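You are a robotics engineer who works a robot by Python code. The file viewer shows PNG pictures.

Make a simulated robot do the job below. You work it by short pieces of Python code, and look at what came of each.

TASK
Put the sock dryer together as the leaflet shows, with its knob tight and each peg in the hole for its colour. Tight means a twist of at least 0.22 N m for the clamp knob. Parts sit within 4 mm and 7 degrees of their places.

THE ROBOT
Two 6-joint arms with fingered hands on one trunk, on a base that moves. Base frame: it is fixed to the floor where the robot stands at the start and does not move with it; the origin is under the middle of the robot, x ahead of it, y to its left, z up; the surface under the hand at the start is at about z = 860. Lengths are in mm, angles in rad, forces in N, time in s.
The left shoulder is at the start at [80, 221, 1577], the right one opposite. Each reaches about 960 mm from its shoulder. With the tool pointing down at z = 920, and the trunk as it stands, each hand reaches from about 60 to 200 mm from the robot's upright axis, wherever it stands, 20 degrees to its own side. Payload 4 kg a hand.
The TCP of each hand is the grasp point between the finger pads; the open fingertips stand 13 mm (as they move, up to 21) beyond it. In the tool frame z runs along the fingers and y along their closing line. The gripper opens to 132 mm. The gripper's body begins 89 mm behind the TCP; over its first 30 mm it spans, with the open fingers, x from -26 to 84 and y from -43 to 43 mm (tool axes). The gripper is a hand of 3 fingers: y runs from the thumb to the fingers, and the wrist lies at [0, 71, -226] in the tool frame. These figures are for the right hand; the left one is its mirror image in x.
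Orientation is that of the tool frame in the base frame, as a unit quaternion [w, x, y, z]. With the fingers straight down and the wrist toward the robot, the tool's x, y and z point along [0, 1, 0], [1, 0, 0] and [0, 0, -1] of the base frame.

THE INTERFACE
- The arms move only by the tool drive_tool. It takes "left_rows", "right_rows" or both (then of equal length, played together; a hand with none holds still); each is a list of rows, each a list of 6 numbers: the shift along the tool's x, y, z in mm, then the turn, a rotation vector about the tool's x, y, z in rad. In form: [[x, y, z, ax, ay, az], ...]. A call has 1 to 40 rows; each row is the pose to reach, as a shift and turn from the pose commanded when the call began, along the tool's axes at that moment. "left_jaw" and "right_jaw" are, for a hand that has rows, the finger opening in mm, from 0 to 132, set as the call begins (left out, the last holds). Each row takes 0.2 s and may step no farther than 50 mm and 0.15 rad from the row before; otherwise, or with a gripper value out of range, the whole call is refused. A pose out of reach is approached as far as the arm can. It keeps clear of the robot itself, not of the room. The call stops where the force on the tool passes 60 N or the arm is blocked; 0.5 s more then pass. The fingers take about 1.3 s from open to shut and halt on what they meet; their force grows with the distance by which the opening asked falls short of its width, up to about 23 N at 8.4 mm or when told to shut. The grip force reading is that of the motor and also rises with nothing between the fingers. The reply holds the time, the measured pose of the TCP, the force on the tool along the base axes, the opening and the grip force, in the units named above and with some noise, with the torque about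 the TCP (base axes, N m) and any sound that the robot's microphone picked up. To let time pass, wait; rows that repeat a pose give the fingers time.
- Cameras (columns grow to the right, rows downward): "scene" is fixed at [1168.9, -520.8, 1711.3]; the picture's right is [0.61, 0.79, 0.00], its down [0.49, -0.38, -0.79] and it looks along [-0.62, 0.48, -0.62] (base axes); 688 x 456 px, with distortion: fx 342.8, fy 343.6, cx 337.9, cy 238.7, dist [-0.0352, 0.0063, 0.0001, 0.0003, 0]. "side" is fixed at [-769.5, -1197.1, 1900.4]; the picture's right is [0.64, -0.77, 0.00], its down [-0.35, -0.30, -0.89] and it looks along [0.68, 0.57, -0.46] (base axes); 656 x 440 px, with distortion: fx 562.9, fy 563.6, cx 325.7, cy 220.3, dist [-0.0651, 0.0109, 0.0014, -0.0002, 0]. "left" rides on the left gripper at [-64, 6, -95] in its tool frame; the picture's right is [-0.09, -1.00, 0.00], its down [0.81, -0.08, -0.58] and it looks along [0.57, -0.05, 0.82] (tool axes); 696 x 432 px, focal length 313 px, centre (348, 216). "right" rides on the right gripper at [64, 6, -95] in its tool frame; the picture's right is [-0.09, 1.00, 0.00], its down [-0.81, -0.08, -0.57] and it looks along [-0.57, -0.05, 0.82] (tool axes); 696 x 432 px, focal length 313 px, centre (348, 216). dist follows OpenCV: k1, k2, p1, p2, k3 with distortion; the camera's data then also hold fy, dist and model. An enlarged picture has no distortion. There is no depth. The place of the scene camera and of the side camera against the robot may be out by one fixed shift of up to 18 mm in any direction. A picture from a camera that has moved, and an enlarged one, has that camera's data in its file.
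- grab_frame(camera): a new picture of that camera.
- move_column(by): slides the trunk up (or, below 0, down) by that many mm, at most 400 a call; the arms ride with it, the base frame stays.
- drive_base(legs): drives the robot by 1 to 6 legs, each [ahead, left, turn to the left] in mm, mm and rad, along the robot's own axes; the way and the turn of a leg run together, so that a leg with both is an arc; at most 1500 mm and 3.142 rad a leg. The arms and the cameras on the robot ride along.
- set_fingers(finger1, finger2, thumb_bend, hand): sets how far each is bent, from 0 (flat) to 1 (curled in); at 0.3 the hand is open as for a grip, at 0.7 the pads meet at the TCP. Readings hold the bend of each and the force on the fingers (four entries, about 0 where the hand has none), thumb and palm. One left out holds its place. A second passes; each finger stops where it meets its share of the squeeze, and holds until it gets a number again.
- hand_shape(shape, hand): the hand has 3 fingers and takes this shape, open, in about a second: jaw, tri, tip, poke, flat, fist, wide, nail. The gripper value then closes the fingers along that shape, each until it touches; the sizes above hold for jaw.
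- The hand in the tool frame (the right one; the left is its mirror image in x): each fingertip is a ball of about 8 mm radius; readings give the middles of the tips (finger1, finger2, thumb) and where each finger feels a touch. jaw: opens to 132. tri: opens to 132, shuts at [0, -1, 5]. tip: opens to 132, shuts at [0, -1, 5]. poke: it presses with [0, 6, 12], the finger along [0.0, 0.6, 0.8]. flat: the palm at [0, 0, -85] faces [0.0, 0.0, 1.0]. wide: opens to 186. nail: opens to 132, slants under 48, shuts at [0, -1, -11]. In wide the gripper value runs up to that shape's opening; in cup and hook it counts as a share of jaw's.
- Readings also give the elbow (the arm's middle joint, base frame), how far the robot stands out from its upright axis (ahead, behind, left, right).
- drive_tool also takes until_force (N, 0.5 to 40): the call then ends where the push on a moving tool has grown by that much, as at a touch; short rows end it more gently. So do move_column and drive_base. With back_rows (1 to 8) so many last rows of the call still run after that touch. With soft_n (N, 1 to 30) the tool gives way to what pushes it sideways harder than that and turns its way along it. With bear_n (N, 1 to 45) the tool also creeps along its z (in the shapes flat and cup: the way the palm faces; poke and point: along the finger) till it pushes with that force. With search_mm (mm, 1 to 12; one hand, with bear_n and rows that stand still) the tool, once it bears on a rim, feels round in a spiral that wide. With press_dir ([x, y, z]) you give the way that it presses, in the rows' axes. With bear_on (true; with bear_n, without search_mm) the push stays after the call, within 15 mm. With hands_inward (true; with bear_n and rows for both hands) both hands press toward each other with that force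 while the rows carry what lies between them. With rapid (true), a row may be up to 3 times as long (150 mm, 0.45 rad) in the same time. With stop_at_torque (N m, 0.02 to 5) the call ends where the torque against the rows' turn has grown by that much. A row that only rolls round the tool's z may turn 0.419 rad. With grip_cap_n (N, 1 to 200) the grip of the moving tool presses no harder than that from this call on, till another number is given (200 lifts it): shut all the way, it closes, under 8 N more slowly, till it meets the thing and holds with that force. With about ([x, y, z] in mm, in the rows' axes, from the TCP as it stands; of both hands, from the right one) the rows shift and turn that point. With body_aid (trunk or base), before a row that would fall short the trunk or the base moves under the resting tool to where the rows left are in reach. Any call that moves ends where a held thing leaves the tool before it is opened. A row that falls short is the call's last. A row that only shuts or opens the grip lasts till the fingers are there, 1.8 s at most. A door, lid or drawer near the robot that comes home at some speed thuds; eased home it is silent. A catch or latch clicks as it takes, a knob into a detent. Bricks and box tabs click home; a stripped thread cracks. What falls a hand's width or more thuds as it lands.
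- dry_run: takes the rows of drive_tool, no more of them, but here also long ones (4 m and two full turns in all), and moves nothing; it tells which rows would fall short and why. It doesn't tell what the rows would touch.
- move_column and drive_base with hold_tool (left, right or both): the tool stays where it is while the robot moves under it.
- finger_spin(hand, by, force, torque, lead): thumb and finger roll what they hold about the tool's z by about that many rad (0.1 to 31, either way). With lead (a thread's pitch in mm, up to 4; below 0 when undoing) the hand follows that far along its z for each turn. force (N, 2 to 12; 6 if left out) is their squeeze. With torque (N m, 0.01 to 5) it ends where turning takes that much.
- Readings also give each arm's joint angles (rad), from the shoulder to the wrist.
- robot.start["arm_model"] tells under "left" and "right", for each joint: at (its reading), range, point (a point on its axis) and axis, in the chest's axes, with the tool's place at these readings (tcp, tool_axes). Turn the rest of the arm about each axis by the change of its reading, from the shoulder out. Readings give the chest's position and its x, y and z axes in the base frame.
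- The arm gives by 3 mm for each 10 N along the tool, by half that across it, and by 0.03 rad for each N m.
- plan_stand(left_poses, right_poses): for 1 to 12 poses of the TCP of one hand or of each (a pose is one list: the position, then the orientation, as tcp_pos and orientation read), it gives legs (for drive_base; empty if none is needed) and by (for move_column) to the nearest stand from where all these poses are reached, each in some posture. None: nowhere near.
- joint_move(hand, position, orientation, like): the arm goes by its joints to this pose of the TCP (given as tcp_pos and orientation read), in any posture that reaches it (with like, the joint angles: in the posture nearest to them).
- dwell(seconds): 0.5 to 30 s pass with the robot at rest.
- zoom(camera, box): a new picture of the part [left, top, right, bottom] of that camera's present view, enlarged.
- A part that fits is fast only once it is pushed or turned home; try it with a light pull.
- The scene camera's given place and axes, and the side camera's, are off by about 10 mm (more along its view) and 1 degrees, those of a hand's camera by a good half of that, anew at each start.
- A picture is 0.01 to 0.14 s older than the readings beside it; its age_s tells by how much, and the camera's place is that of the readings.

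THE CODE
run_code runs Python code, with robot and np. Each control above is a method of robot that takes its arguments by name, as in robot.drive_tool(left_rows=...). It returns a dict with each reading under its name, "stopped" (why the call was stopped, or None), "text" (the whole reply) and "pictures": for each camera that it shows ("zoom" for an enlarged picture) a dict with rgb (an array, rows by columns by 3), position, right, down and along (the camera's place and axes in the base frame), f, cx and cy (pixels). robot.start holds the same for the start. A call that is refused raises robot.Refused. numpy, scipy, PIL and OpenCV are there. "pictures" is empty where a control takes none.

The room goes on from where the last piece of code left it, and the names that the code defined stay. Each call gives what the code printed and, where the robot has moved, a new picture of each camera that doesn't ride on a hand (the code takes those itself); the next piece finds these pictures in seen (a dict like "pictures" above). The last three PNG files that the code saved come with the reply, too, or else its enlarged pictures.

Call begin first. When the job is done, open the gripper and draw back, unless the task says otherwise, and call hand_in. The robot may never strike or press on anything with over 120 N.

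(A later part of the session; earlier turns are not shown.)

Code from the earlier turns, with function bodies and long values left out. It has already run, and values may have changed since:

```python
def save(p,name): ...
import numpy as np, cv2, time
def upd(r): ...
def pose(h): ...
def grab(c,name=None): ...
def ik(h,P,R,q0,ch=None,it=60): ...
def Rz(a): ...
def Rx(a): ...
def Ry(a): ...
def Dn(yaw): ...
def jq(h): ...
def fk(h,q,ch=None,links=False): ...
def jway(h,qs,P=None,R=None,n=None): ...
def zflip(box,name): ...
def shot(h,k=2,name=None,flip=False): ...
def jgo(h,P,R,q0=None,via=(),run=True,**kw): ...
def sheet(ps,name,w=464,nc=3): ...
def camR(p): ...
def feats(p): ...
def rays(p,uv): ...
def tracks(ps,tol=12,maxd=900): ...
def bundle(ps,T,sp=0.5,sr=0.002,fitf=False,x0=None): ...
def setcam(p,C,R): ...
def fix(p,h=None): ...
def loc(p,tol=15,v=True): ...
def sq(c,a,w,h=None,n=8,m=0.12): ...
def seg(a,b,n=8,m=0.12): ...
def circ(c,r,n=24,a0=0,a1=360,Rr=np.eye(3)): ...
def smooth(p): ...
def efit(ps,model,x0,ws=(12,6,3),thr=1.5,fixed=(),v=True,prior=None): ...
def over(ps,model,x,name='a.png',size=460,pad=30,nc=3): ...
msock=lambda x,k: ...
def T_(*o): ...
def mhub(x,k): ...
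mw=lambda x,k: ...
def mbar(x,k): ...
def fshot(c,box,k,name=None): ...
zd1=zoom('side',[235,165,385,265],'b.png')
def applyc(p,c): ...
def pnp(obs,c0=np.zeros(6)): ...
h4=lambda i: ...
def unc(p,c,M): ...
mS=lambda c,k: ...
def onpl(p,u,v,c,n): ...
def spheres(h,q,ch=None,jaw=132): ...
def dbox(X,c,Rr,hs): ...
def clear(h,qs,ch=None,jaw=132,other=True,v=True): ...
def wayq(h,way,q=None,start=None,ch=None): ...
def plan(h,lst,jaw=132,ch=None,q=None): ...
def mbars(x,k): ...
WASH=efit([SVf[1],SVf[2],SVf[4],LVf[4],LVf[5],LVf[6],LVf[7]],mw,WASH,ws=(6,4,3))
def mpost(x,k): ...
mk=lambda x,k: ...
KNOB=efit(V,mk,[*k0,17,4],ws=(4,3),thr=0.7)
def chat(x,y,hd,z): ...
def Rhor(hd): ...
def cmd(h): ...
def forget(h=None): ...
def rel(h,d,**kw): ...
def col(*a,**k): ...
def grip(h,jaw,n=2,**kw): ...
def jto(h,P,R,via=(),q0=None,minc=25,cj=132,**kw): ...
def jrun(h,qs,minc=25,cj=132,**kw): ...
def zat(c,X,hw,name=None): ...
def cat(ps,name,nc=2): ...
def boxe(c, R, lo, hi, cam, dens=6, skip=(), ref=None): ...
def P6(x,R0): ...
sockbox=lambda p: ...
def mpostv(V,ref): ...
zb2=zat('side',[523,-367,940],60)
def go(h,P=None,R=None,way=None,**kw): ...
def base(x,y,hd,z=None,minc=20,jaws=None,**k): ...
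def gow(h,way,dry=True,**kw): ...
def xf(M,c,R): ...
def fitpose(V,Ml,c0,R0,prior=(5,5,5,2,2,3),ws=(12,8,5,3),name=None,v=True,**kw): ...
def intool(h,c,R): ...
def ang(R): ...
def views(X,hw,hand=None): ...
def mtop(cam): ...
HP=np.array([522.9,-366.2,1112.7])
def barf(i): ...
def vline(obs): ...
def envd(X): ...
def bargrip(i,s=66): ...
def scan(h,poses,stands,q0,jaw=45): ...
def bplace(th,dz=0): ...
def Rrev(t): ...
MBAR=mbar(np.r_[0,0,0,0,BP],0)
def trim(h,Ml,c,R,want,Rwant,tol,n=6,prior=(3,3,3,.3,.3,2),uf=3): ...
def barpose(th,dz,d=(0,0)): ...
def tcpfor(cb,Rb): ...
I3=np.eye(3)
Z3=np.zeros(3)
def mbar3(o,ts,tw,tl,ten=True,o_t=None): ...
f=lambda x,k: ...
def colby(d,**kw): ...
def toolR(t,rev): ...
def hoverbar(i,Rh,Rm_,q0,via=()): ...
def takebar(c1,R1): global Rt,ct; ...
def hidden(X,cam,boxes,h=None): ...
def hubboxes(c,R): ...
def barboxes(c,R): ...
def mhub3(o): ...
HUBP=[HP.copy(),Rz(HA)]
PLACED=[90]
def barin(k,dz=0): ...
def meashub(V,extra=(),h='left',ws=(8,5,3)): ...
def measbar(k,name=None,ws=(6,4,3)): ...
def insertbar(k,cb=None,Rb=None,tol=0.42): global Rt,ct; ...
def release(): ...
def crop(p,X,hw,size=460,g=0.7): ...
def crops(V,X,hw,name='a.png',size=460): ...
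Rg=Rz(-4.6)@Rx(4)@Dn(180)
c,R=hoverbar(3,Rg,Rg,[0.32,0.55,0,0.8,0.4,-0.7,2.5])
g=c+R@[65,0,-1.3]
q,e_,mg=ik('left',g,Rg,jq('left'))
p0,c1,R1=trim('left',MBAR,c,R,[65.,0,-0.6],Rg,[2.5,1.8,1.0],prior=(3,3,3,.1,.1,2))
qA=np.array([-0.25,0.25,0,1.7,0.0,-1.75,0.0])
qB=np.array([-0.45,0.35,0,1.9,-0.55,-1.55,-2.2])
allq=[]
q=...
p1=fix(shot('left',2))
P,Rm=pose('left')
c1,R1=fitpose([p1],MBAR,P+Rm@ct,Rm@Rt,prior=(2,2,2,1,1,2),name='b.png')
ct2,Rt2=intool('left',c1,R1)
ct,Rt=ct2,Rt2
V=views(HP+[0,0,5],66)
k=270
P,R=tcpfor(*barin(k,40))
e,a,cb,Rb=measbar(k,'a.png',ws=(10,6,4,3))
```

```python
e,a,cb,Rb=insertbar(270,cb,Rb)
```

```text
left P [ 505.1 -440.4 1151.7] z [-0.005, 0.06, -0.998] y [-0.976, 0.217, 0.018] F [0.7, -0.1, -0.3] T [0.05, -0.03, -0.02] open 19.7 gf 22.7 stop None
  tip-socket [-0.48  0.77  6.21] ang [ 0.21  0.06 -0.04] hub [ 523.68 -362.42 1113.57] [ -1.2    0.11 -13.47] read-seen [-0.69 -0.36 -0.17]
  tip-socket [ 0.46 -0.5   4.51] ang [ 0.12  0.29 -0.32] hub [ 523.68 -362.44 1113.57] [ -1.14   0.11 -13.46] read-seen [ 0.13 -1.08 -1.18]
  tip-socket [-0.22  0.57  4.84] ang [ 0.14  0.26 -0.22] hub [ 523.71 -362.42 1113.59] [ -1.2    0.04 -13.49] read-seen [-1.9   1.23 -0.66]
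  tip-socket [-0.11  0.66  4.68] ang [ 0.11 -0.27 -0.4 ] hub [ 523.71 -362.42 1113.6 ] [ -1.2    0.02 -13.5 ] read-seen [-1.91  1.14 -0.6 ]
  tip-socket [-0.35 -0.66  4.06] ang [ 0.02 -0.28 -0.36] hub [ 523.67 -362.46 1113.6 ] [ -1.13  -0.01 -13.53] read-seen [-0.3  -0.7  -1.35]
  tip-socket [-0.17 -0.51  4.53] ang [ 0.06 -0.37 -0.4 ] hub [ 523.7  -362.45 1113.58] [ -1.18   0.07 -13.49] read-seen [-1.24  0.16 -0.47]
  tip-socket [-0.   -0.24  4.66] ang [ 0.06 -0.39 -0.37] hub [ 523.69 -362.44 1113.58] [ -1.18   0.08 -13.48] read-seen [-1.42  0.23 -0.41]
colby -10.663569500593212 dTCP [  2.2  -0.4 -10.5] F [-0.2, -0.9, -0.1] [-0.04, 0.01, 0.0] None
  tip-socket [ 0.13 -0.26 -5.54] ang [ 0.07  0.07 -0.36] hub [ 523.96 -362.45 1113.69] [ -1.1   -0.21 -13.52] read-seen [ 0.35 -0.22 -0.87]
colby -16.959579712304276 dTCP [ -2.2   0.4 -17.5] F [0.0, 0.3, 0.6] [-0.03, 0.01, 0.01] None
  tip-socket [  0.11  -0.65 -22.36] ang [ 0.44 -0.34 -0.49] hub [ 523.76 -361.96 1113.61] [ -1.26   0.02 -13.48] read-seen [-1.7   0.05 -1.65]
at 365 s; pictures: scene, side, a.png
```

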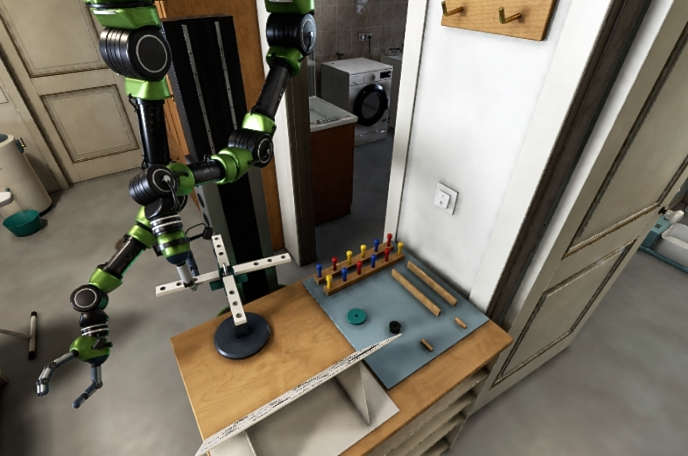

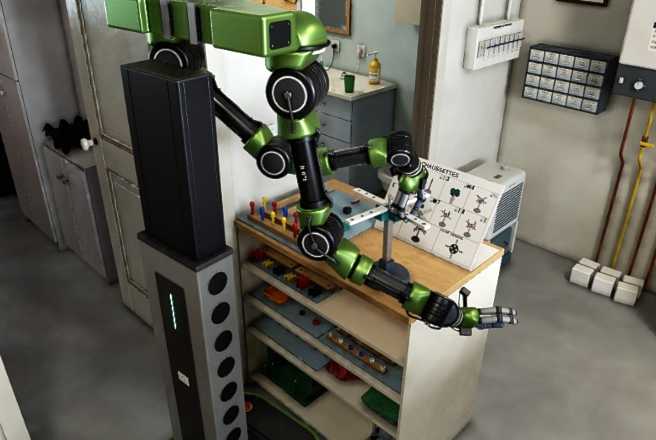

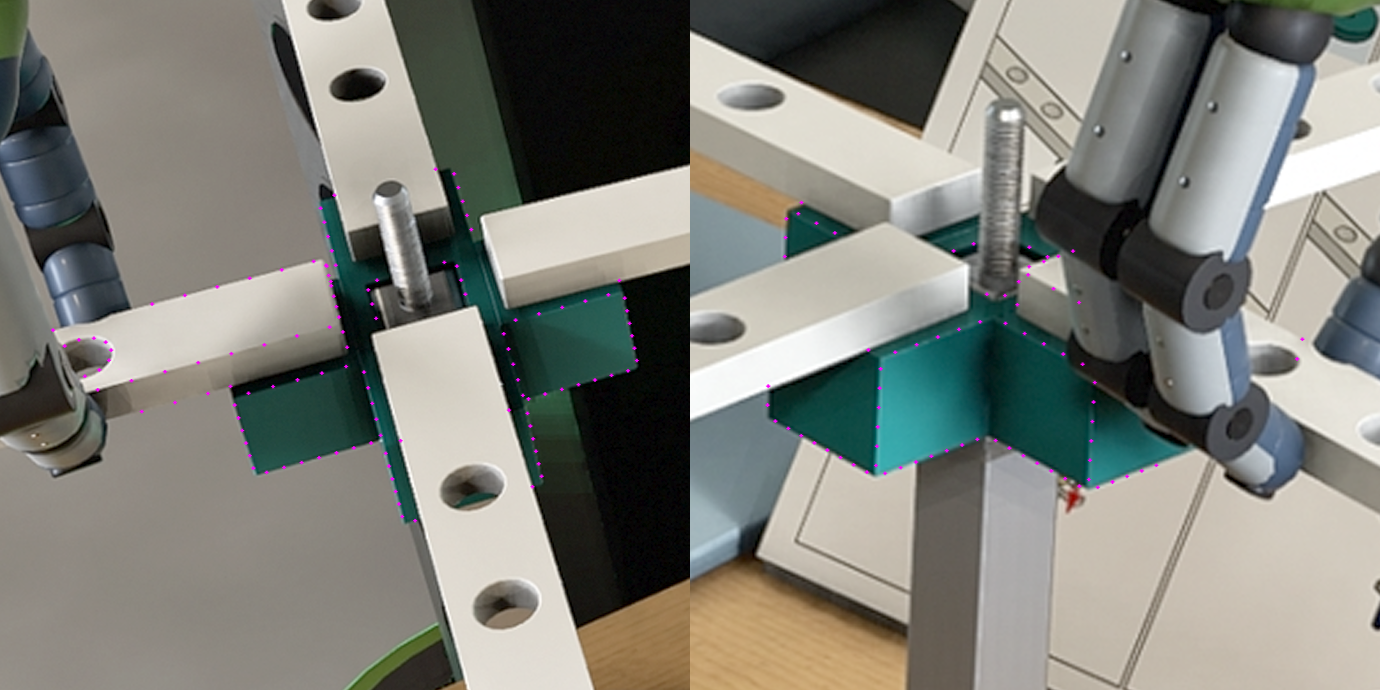

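```python
release(); PLACED.append(270)
jto('left',[535,-330,1235],Dn(166),cj=44)
pT=loc(fix(shot('left',2,'a.png')))
jto('left',[660,-70,1200],Dn(190),cj=44,jaw=78)
col(1540)
RW=Dn(190)
jto('left',[680.8,-61.5,960],RW,cj=78,hold=1)
MW=mw(np.r_[0,0,0,28.3,4.3],0)
p0=fix(shot('left',2)); cw,Rw=fitpose([p0],MW,WASH[:3],I3,prior=(3,3,.7,.1,.1,.1),name='b.png')
```

```text
left P [ 504.9 -440.8 1121.4] z [-0.003, 0.061, -0.998] y [-0.975, 0.22, 0.017] F [0.2, 0.6, 0.2] T [0.02, 0.0, -0.02] open 44.2 gf 0.0 stop None
  tips [[-12.5, 29.7, 5.2], [11.7, 28.7, 5.1], [0.3, -31.4, 3.7]] [0.0, 0.1, 0.0, 0.0, 0.1, 0.0]
col [68.6, -120.0, 1582.0] None
left P [ 506.8 -441.2 1227.9] z [-0.005, 0.06, -0.998] y [-0.975, 0.22, 0.018] F [0.2, -0.1, -0.8] T [-0.02, -0.03, -0.04] open 44.2 gf 0.0 stop None
  clear {'post': (65, 'finger'), 'dryer': (66, 'finger')}
left P [ 535.5 -329.8 1233.6] z [0.005, -0.003, -1.0] y [-0.971, 0.239, -0.006] F [0.2, -0.2, 0.2] T [-0.01, -0.03, -0.03] open 44.2 gf 0.0 stop None
loc n 397 d [-0.14 -0.02  1.21  0.1   0.05 -0.37] med 0.21
  clear {'dryer': (57, 'finger')}
left P [ 658.6  -69.6 1199.5] z [-0.003, -0.003, -1.0] y [-0.985, -0.175, 0.003] F [0.5, -0.7, -0.5] T [0.0, 0.02, 0.01] open 76.9 gf 0.1 stop None
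col [67.4, -118.6, 1542.7] None
  clear {'pegs': (64, 'finger')}
left P [682.9 -61.3 959.9] z [0.004, 0.005, -1.0] y [-0.985, -0.173, -0.005] F [0.3, -0.2, -0.2] T [-0.02, 0.0, -0.03] open 76.8 gf 0.0 stop None
fit [681.19 -60.41 879.71   0.     0.     0.  ] n 40 med 0.44 inl 0.97
at 377 s; pictures: scene, side, a.png, b.png
```

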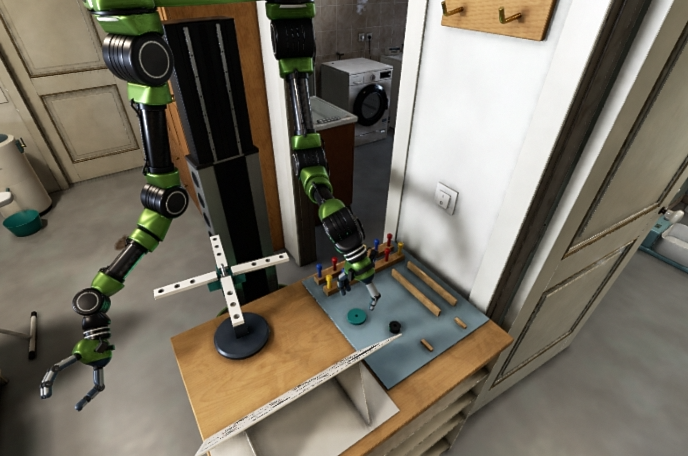

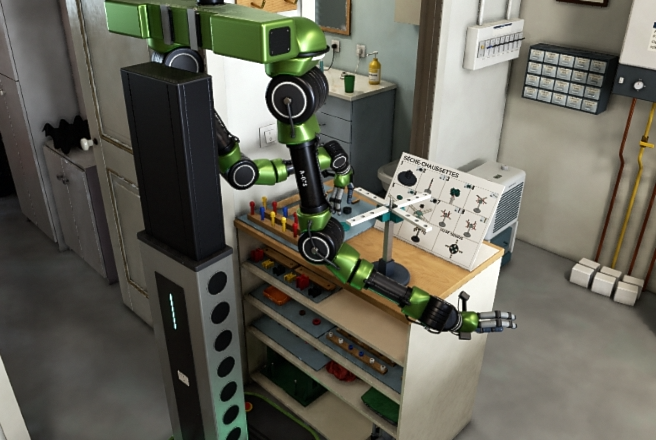

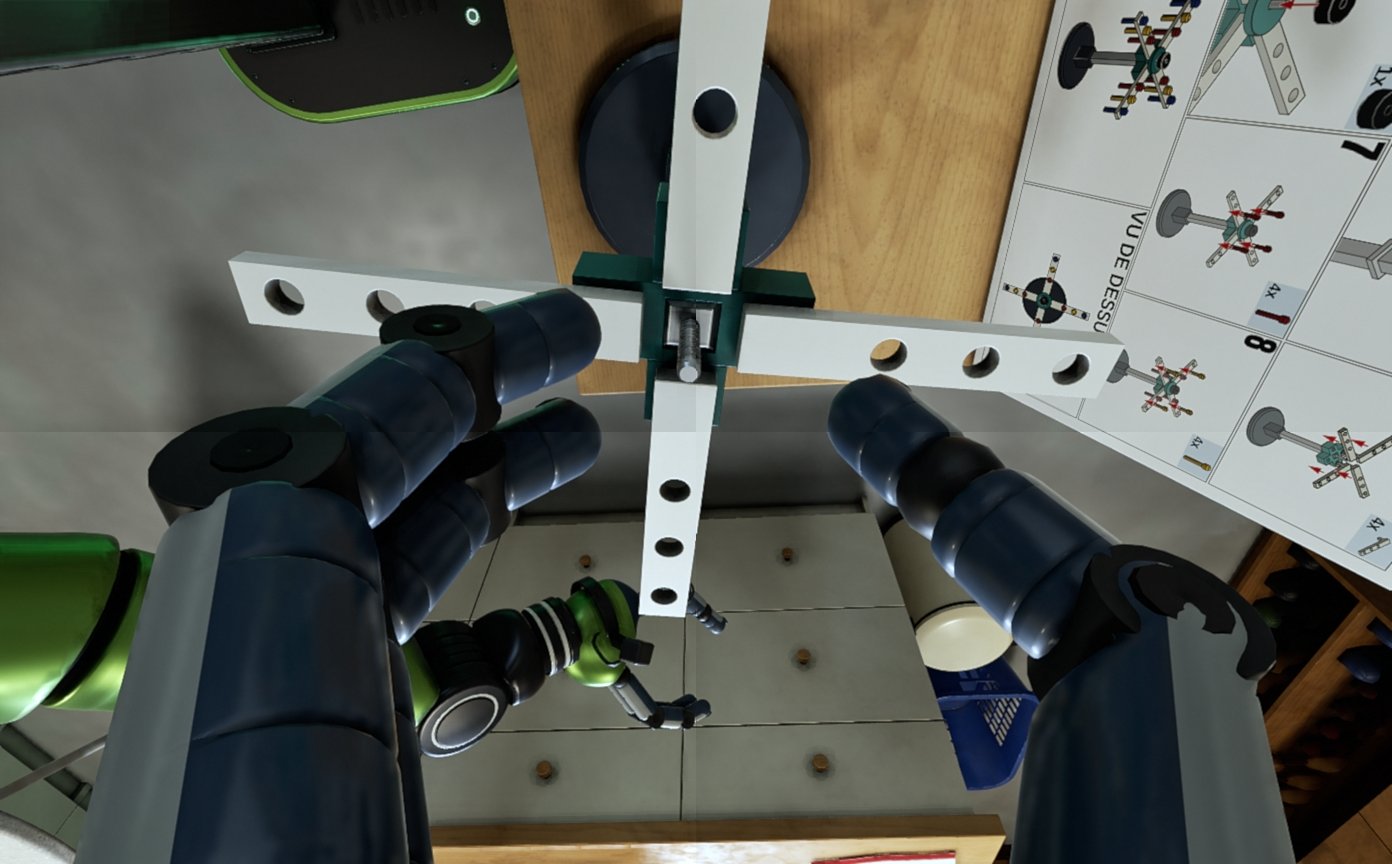

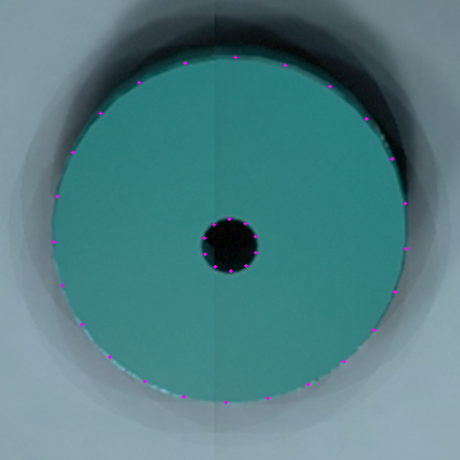

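```python
x=efit([zb2 if False else fix(dict(zd1,hand='side'))],lambda x,k: np.vstack([circ(WASH[:3]+[0,0,x[0]],28.4,14,20,70),circ(WASH[:3]-[0,0,x[1]],28.4,14,170,260)]),[0,10],ws=(5,3))
x=efit([fix(dict(zd1,hand='side'))],lambda x,k: np.vstack([circ(KNOB[:3]+[0,0,x[0]],17,14,20,70),circ(KNOB[:3]-[0,0,x[1]],17,14,170,260)]),[0,20],ws=(5,3))
RW=Dn(190)@Rx(-1.2)
go('left',cw+[0,0,14],RW,step=15,jaw=72)
p0,c1,R1=trim('left',MW,cw,I3,[0,0,12]+RW[:,1]*0.3,RW,[1.0,1.0,3],prior=(3,3,.7,.1,.1,.1))
r=colby(-16,until_force=1.5)
p0=fix(shot('left',2,'b.png')); c1,R1=fitpose([p0],MW,cw,I3,prior=(3,3,2,.1,.1,.1)); P,Rm=pose('left')
print([(P+Rm@np.array(t)-c1).round(1) for t in r['left_fingertips']],r['left_finger forces'],r.get('left_touch'))
```

```text
fit [-0.14 10.21] n 28 med 0.08 inl 1.00
fit [ 0.18 16.9 ] n 28 med 0.07 inl 1.00
left P [683.5 -60.4 892.2] z [-0.022, -0.005, -1.0] y [-0.985, -0.173, 0.023] F [-0.1, -0.4, 0.1] T [0.02, 0.02, 0.01] open 71.9 gf 0.0 stop None
  tcp in part [ 2.49  0.83 11.72] dang 0.1
  tcp in part [ 0.28 -0.01 13.62] dang 0.1
colby -16 dTCP [ -1.9   0.5 -11.3] F [0.4, -0.1, 0.4] [0.0, -0.05, -0.01] the force on the tool changed by as much as was asked; the commanded pose is now the measured one
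fit [681.4  -61.79 879.69  -0.     0.    -0.  ] n 40 med 0.46 inl 0.97
[array([-46.8,   4.6,  -1.2]), array([-42.4, -18.7,  -2. ]), array([42.9,  8.4, -2.1])] [0.0, 0.0, 0.1, 0.1, 0.7, 0.1] [None, None, [-0.7, -49.9, 14.1]]
at 381 s; pictures: scene, side, b.png
```

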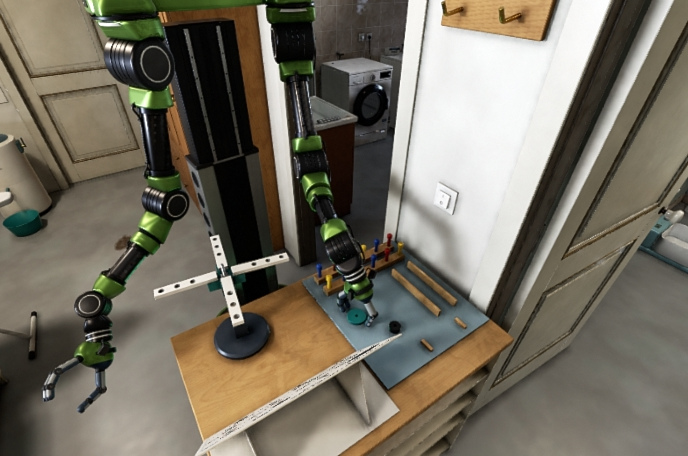

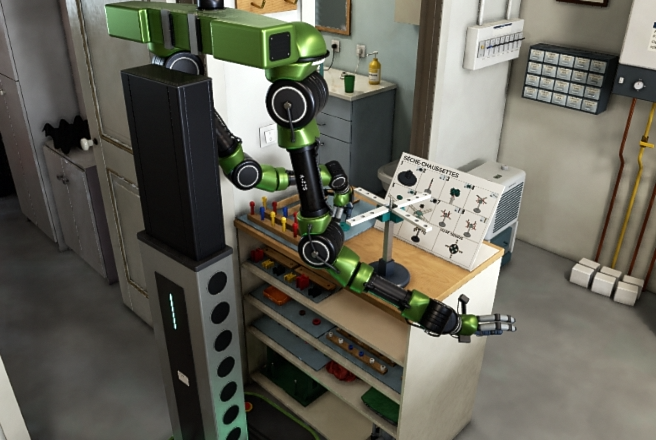

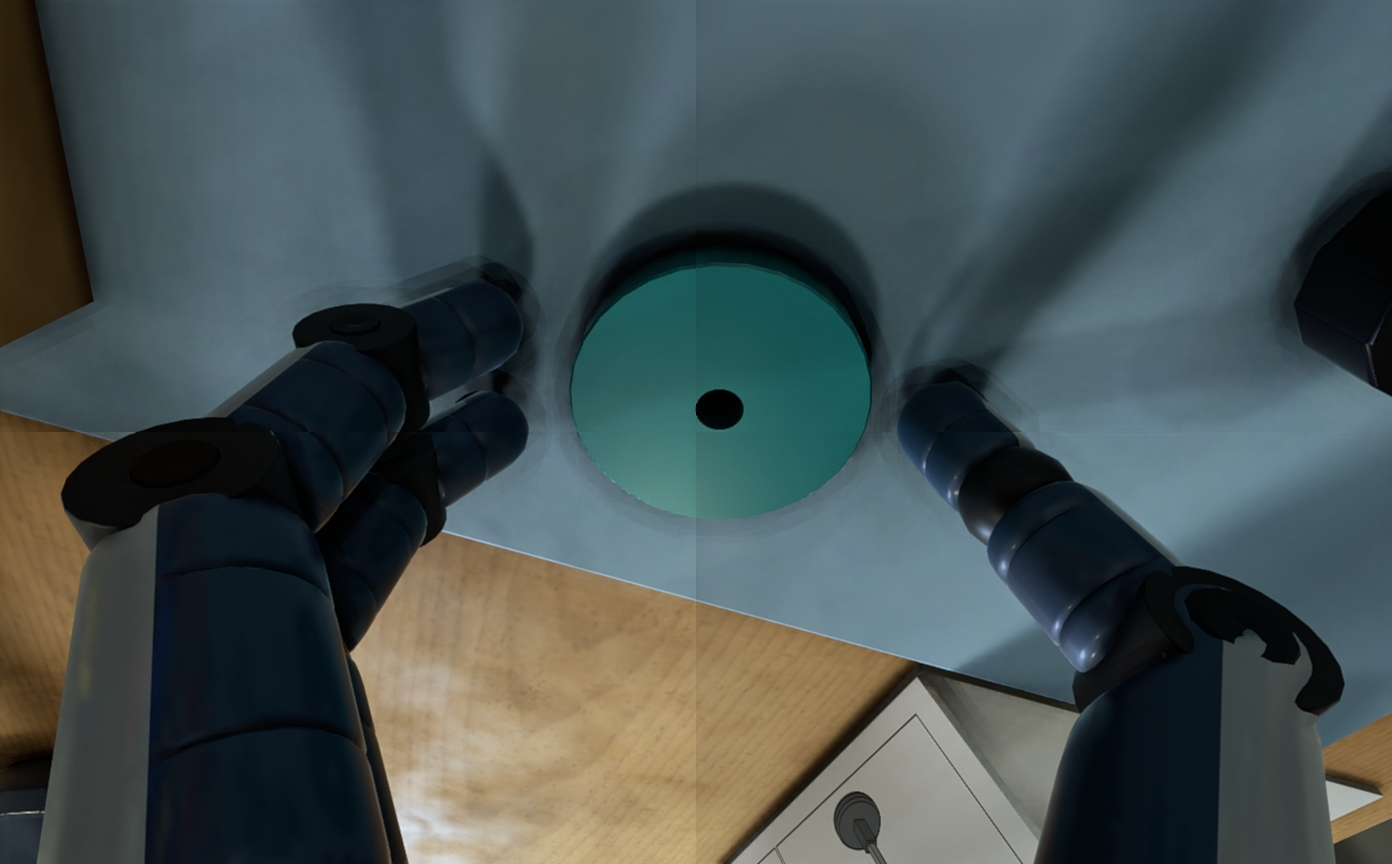

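```python
r=grip('left',0,5,bear_n=3,grip_cap_n=14); forget('left'); print(r.get('left_touch'))
p0=fix(shot('left',2)); c1,R1=fitpose([p0],MW,cw,I3,prior=(3,3,2,1,1,.1)); ct,Rt=intool('left',c1,R1); print(ct)
r=colby(14); print(r['left_opening'],r.get('left_touch'),r['left_finger forces'])
p1=fix(shot('left',2)); P,Rm=pose('left'); c1,R1=fitpose([p1],MW,P+Rm@ct,Rm@Rt,prior=(3,3,3,3,3,.1)); print(intool('left',c1,R1)[0])
V=views(c1,40); cat([p0,p1]+V,'a.png')
```

```text
left P [680.5 -62.4 881.3] z [-0.018, -0.006, -1.0] y [-0.985, -0.173, 0.019] F [1.0, 0.4, 3.0] T [0.0, -0.07, -0.01] open 51.3 gf 14.1 stop None
  tips [[-11.9, 32.5, 5.6], [11.6, 33.4, 5.7], [-0.1, -34.2, 2.8]] [6.3, 6.1, 0.0, 0.0, 14.8, 0.1]
[[-9.8, 26.8, 5.6], [10.8, 27.2, 4.9], [1.4, -29.8, 4.8]]
fit [680.47 -62.64 879.41  -0.26   0.83  -0.  ] n 40 med 0.53 inl 0.70
[0.23 0.03 1.9 ]
colby 14 dTCP [-0.7  1.2 13.2] F [-0.8, 0.9, 0.8] [0.02, 0.0, 0.0] None
51.3 [[-9.9, 27.2, 4.8], [11.3, 27.7, 5.6], [0.3, -27.9, 4.3]] [6.4, 6.5, 0.1, 0.0, 12.6, 0.0]
fit [680.27 -61.86 892.96   1.07   0.35  -0.  ] n 40 med 0.35 inl 0.75
[ 0.72 -0.38  1.53]
at 384 s; pictures: scene, side, a.png
```

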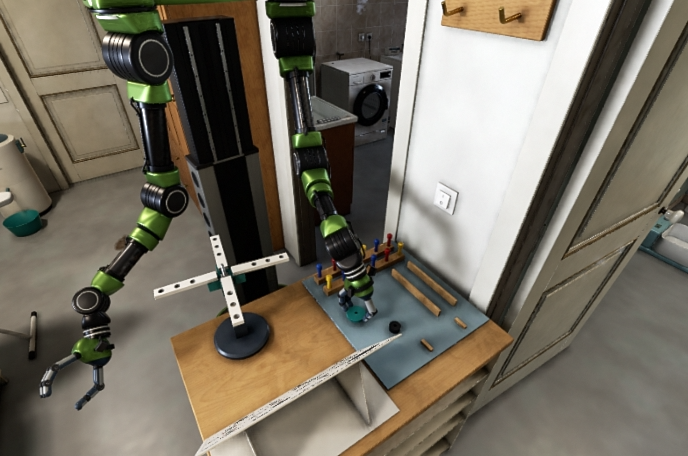

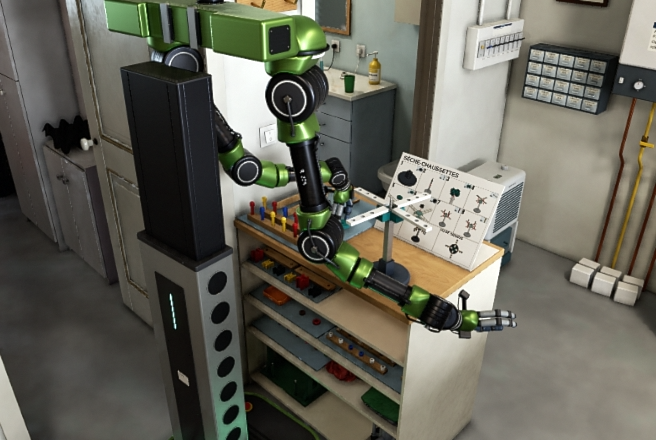

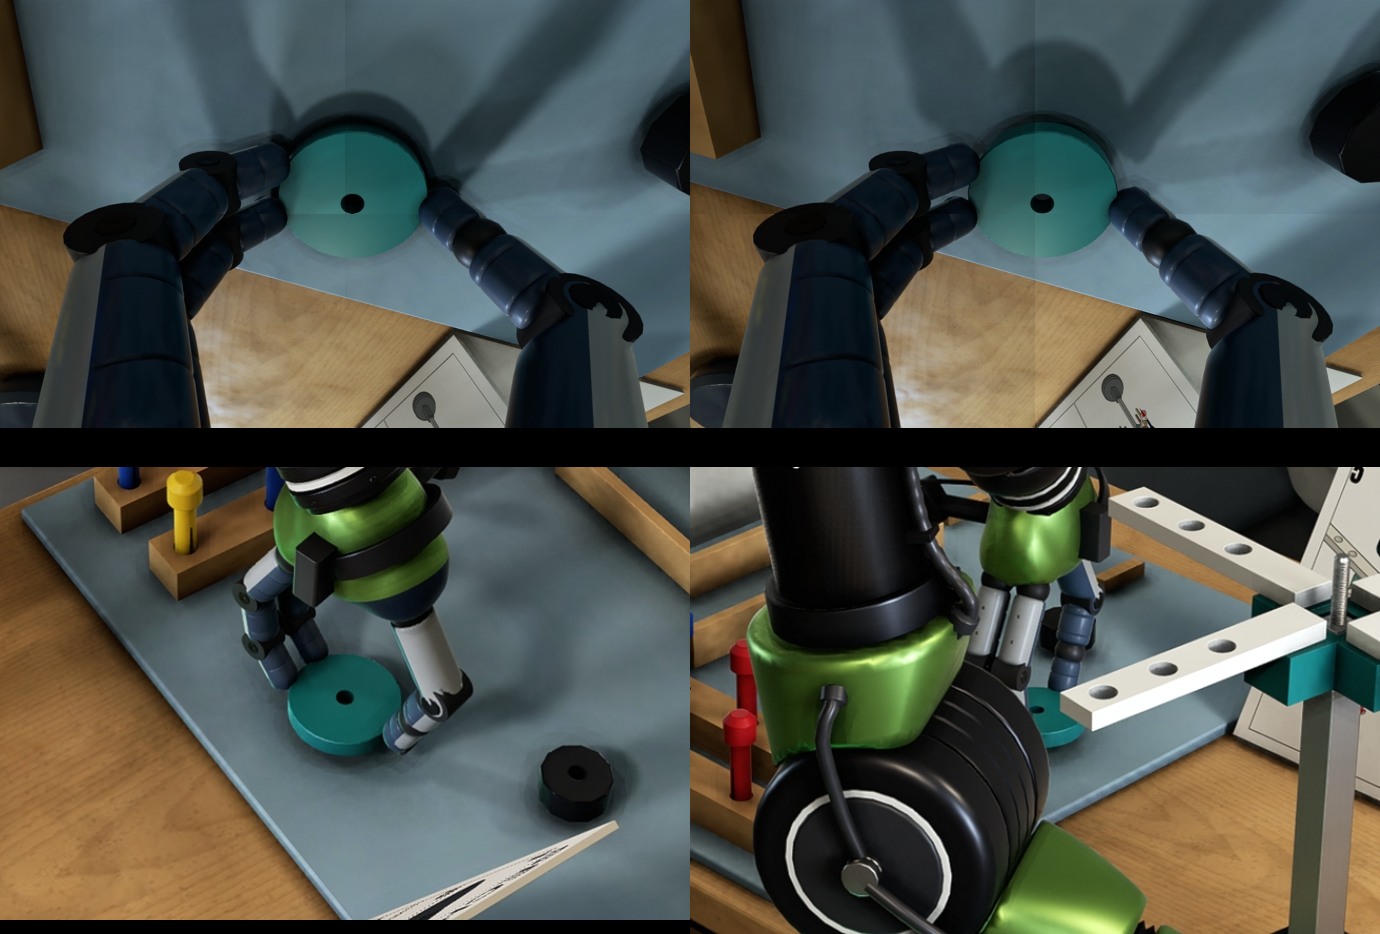

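```python
def cyl_sil(c,ax,r,z0,z1,cam,n=8):
    c=np.array(c,float); d=np.cross(ax,np.array(cam)-c); d/=np.linalg.norm(d)
    return np.vstack([seg(c+s*r*d+ax*z0,c+s*r*d+ax*z1,n,0.02) for s in (1,-1)])
EZ=np.array([0,0,1.])
def measstud(x0,name=None,L=18):
    V=views(np.array(x0[:3])-[0,0,10],25)
    f=lambda x,k: np.vstack([cyl_sil(x[:3],EZ,x[3],-L,-3,V[k]['position'],12)]+([circ(x[:3],x[4],12)] if k==0 else []))
    x=efit(V,f,x0,ws=(8,5,3,2),prior=[3,3,2,.3,.3])
    if name: over(V,f,x,name)
    return x
col(1585)
jto('left',[660,-70,1200],Dn(175)@Rx(-1.2),cj=55)
V=views(HP+[0,0,5],66); meashub(V,ws=(12,8,5,3)); meashub(V); print(HUBP[0],ang(HUBP[1]))
STUD=measstud([*(HUBP[0]+[0,0,36]),4,2.7],'a.png')
```

```text
col [67.2, -119.4, 1586.4] None
  clear {}
left P [ 662.6  -67.8 1201.5] z [-0.022, 0.007, -1.0] y [-0.996, 0.086, 0.023] F [0.0, 0.4, -1.1] T [0.01, 0.0, -0.01] open 51.2 gf 14.2 stop None
[ 522.76 -366.72 1113.73] [ -0.13  -0.45 -13.53]
fit [ 521.34 -366.89 1148.05    3.45    2.73] n 65 med 0.43 inl 0.86
at 387 s; pictures: scene, side, a.png
```

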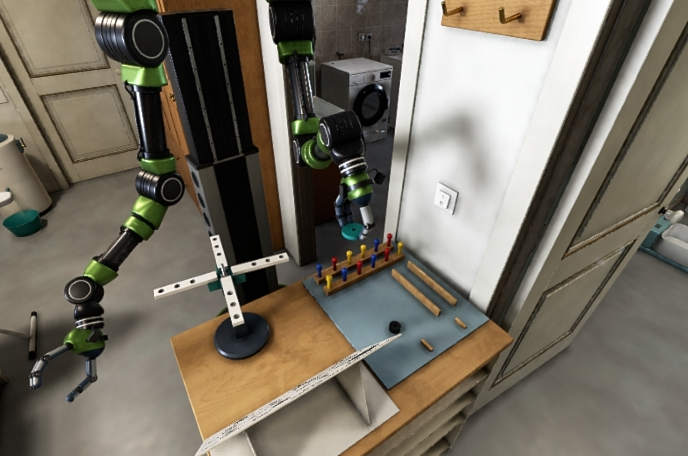

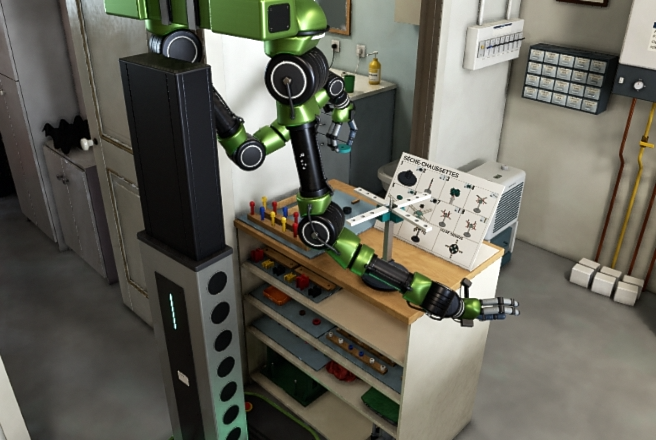

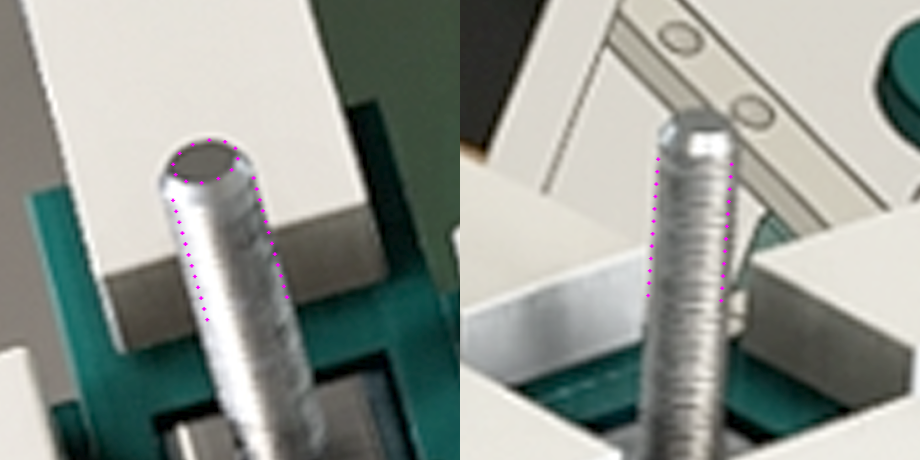

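```python
ST=np.array([522.1,-366.8,1149.])
RW=Dn(150)@Rx(-1.2); ct=np.array([0.5,-0.2,1.7])
jto('left',ST+[0,0,60],RW,cj=55)
go('left',ST+[0,0,16]-RW@ct,RW,step=10,until_force=2)
def mdisc(c,r,t,rh,cam,n=28):
    a=np.degrees(np.arctan2(cam[1]-c[1],cam[0]-c[0]))
    return np.vstack([circ(Z3,r,n),circ(Z3,rh,10),circ([0,0,-t],r,n//2,a-80,a+80)])
def measdisc(r,t,rh,name=None,ws=(6,4,3),hand=True,h='left'):
    P,Rm=pose(h); c0=P+Rm@ct
    V=views(c0,35,h if hand else None)
    if hand: V[2]=loc(V[2],v=False)
    Ml=[]
    for p in V:
        M=mdisc(c0,r,t,rh,p['position']); Ml.append(M[~hidden(M[:,:3]+c0,p['position'],[],h)])
    c,R=fitpose(V[:2],Ml,c0,I3,prior=(3,3,3,1.5,1.5,.1),ws=ws,v=False)
    s='  fixed %s ang %s'%(c,ang(R)[:2])
    if hand:
        c2,R2=fitpose(V[2:],Ml[2:],c,R,prior=(3,3,.1,.3,.3,.1),ws=(8,5,3),v=False); s+=' hand %s'%c2
    print(s,'read',c0)
    if name: over(V,lambda x,k: xf(Ml[k],c,R),None,name)
    return c,R
c,R=measdisc(28.4,10,4.35,'a.png',ws=(10,6,4,3))
```

```text
clear {'post': (47, 'finger'), 'dryer': (45, 'finger')}
left P [ 521.6 -367.4 1209.6] z [-0.018, 0.008, -1.0] y [-0.865, 0.501, 0.02] F [0.0, -0.2, -0.2] T [-0.01, 0.0, -0.02] open 50.8 gf 14.1 stop None
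left P [ 521.5 -368.9 1165.6] z [-0.02, 0.007, -1.0] y [-0.865, 0.501, 0.021] F [0.1, -0.1, 0.2] T [0.0, 0.0, 0.03] open 50.8 gf 13.9 stop None
  fixed [ 520.42 -369.82 1163.83] ang [-0.23 -0.53] hand [ 521.02 -368.46 1163.84] read [ 521.39 -369.42 1163.9 ]
at 392 s; pictures: scene, side, a.png
```

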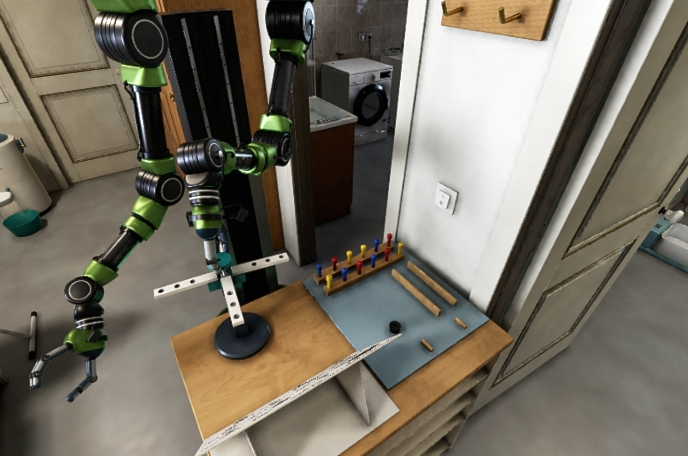

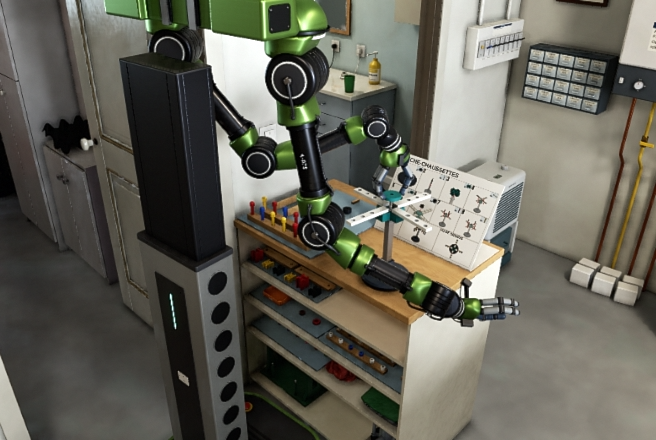

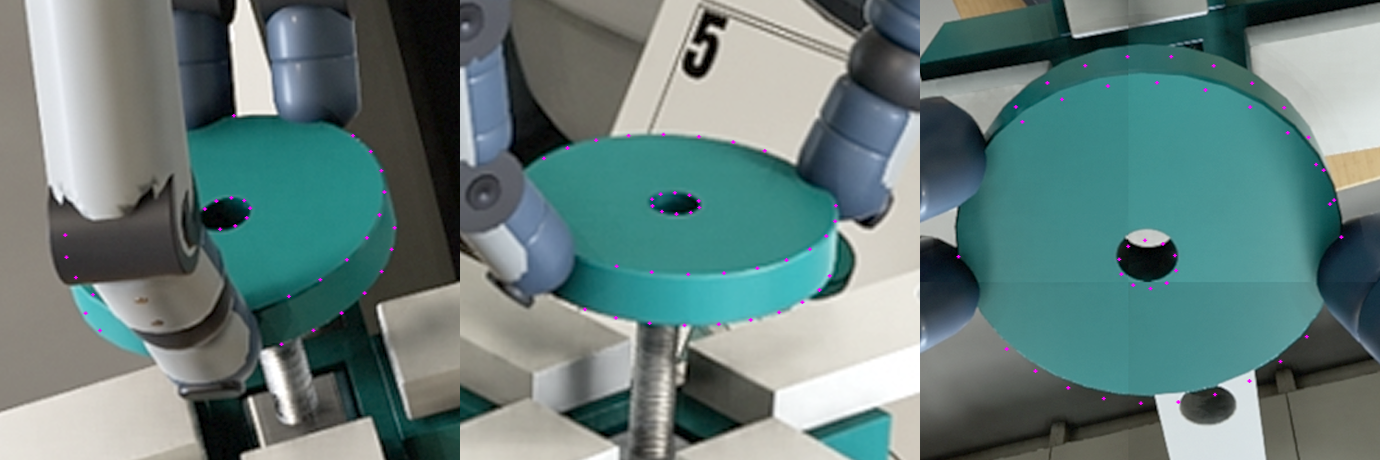

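```python
for it in range(12):
    e=c-(ST+[0,0,14.5])
    if np.abs(e[:2]).max()<0.45: break
    rel('left',-0.75*e,until_force=2,v=False); c,R=measdisc(28.4,10,4.35,hand=False)
r=colby(-(c[2]-10-1149)-7,until_force=2.5)
c,R=measdisc(28.4,10,4.35,'a.png')
if not r['stopped']:
    r=colby(-(c[2]-1133.3)-1,until_force=2.5); c,R=measdisc(28.4,10,4.35,'a.png'); print(r['left_finger forces'],r.get('left_touch'))
```

```text
fixed [ 522.14 -367.11 1163.39] ang [-0.1 -0.5] read [ 523.99 -366.52 1164.9 ]
colby -11.387647711561385 dTCP [ -0.2  -0.4 -12.4] F [-0.2, -0.4, 0.1] [0.01, 0.0, -0.02] None
  fixed [ 521.92 -366.31 1151.97] ang [-0.1  -0.43] hand [ 523.44 -365.74 1153.43] read [ 523.79 -366.92 1152.5 ]
colby -19.668235593554527 dTCP [  2.1   1.7 -17.5] F [0.5, 0.1, 0.8] [0.0, -0.04, -0.01] the force on the tool changed by as much as was asked; the commanded pose is now the measured one
  fixed [ 522.87 -367.2  1133.77] ang [-0.54 -0.23] hand [ 524.22 -366.68 1135.35] read [ 525.89 -365.22 1135.  ]
[6.3, 6.6, 0.0, 0.1, 12.7, 0.1] [[-9.6, 26.3, 4.7], [11.2, 27.6, 4.9], [0.9, -27.8, 4.2]]
at 396 s; pictures: scene, side, a.png
```

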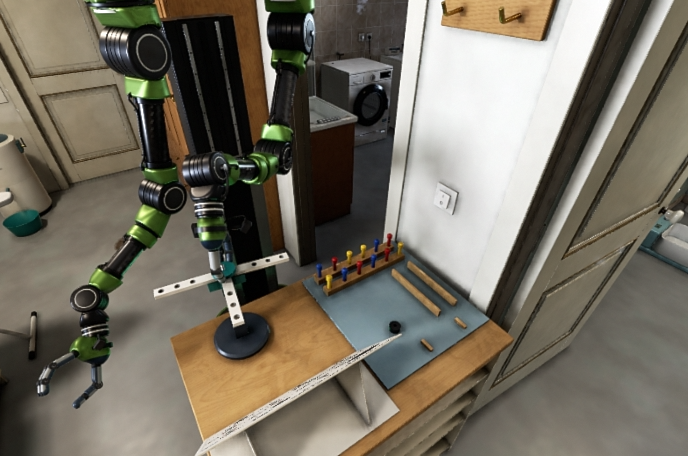

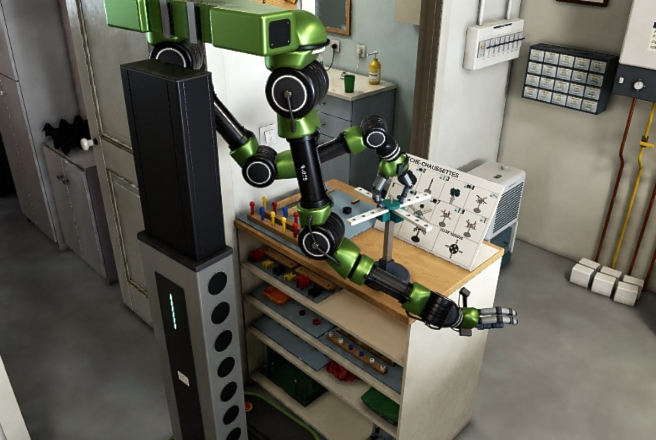

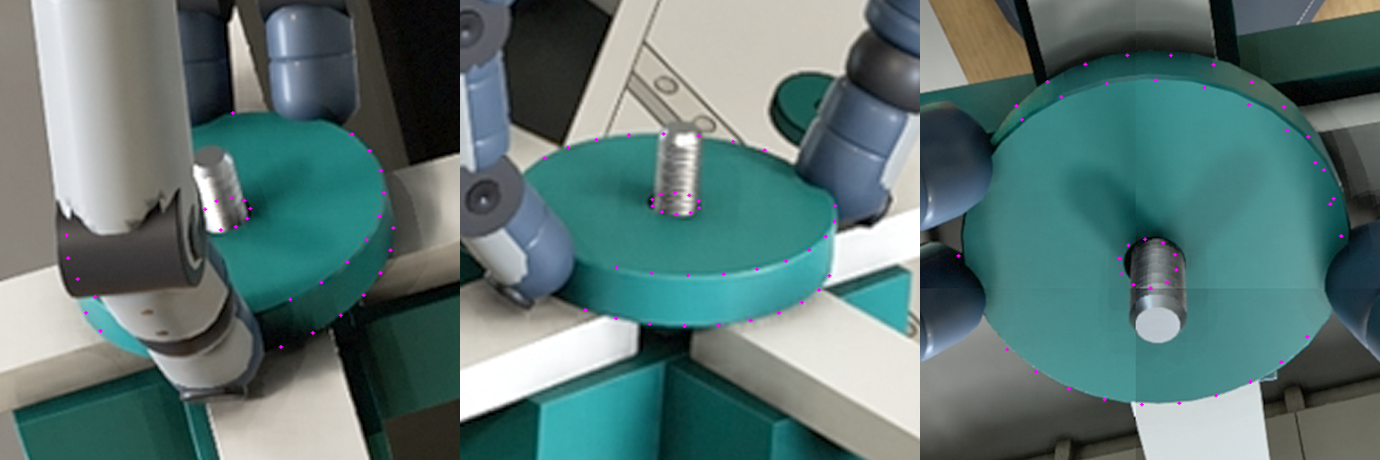

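```python
colby(1.0); grip('left',66,3); col(1585); rel('left',[0,0,60])
V=views([522.5,-366.8,1135],30); crops(V,[522.5,-366.8,1135],40,'a.png')
jto('left',[700,-40,1180],Dn(190),cj=66)
ims=[]
for sh in ('tri','tip'):
    r=upd(robot.hand_shape(shape=sh,hand='left')); print(sh,r['left_fingertips'],r['left_opening'])
    for j in (50,30):
        r=grip('left',j,3); ims.append(grab('left'))
cat(ims,'b.png')
```

```text
colby 1.0 dTCP [-0.4  0.   0.3] F [0.3, 0.5, -0.5] [0.01, 0.01, 0.03] None
left P [ 524.8 -365.3 1137.3] z [-0.02, 0.007, -1.0] y [-0.865, 0.501, 0.021] F [-0.1, 0.6, 0.1] T [-0.01, -0.03, 0.05] open 64.2 gf 0.2 stop None
  tips [[-11.9, 40.9, 4.5], [11.6, 40.9, 4.5], [-0.4, -41.0, 3.3]] [0.1, 0.0, 0.0, 0.0, 0.1, 0.0]
col [66.7, -119.3, 1586.0] None
left P [ 526.8 -366.4 1226.6] z [-0.019, 0.005, -1.0] y [-0.865, 0.501, 0.019] F [0.5, 0.1, -0.9] T [0.0, 0.01, 0.0] open 64.2 gf 0.0 stop None
  clear {'post': (57, 'finger'), 'dryer': (47, 'finger')}
left P [ 695.8  -39.  1179.9] z [-0.002, 0.004, -1.0] y [-0.984, -0.176, 0.001] F [-0.8, -0.6, 0.6] T [0.01, 0.03, 0.01] open 64.2 gf 0.1 stop None
tri [[-12.4, 72.3, 5.5], [11.6, 73.5, 6.1], [0.4, -74.2, 4.8]] 131.5
left P [ 695.9  -39.4 1179.8] z [-0.0, 0.006, -1.0] y [-0.984, -0.176, -0.0] F [0.2, 0.2, -0.5] T [0.0, 0.02, 0.01] open 50.3 gf 0.1 stop None
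  tips [[-12.0, 33.1, 4.5], [12.4, 32.8, 4.9], [0.0, -33.5, 3.8]] [0.1, 0.0, 0.1, 0.0, 0.0, 0.0]
left P [ 695.9  -39.4 1179.8] z [-0.0, 0.006, -1.0] y [-0.984, -0.176, -0.0] F [0.5, -0.5, -0.3] T [0.01, 0.02, 0.02] open 29.8 gf 0.0 stop None
  tips [[-12.2, 22.6, 5.2], [11.7, 22.8, 4.4], [0.5, -23.7, 4.7]] [0.0, 0.0, 0.0, 0.0, 0.0, 0.1]
tip [[-12.4, 72.6, 5.3], [11.5, 73.5, 6.2], [-0.2, -73.3, 4.6]] 131.7
left P [ 695.9  -39.4 1179.8] z [-0.0, 0.006, -1.0] y [-0.984, -0.176, -0.0] F [-0.2, -0.4, -0.1] T [0.0, -0.01, -0.02] open 50.1 gf 0.0 stop None
  tips [[-11.7, 33.0, 4.5], [12.1, 33.0, 5.1], [-0.5, -33.5, 3.5]] [0.0, 0.1, 0.0, 0.0, 0.0, 0.0]
left P [ 695.9  -39.4 1179.8] z [-0.0, 0.006, -1.0] y [-0.984, -0.176, -0.0] F [0.2, -0.2, -0.2] T [0.0, 0.01, -0.01] open 28.6 gf 0.1 stop None
  tips [[-12.4, 23.4, 5.8], [11.7, 22.6, 6.5], [0.1, -23.5, 3.6]] [0.0, 0.1, 0.0, 0.1, 0.0, 0.0]
at 413 s; pictures: scene, side, a.png, b.png
```

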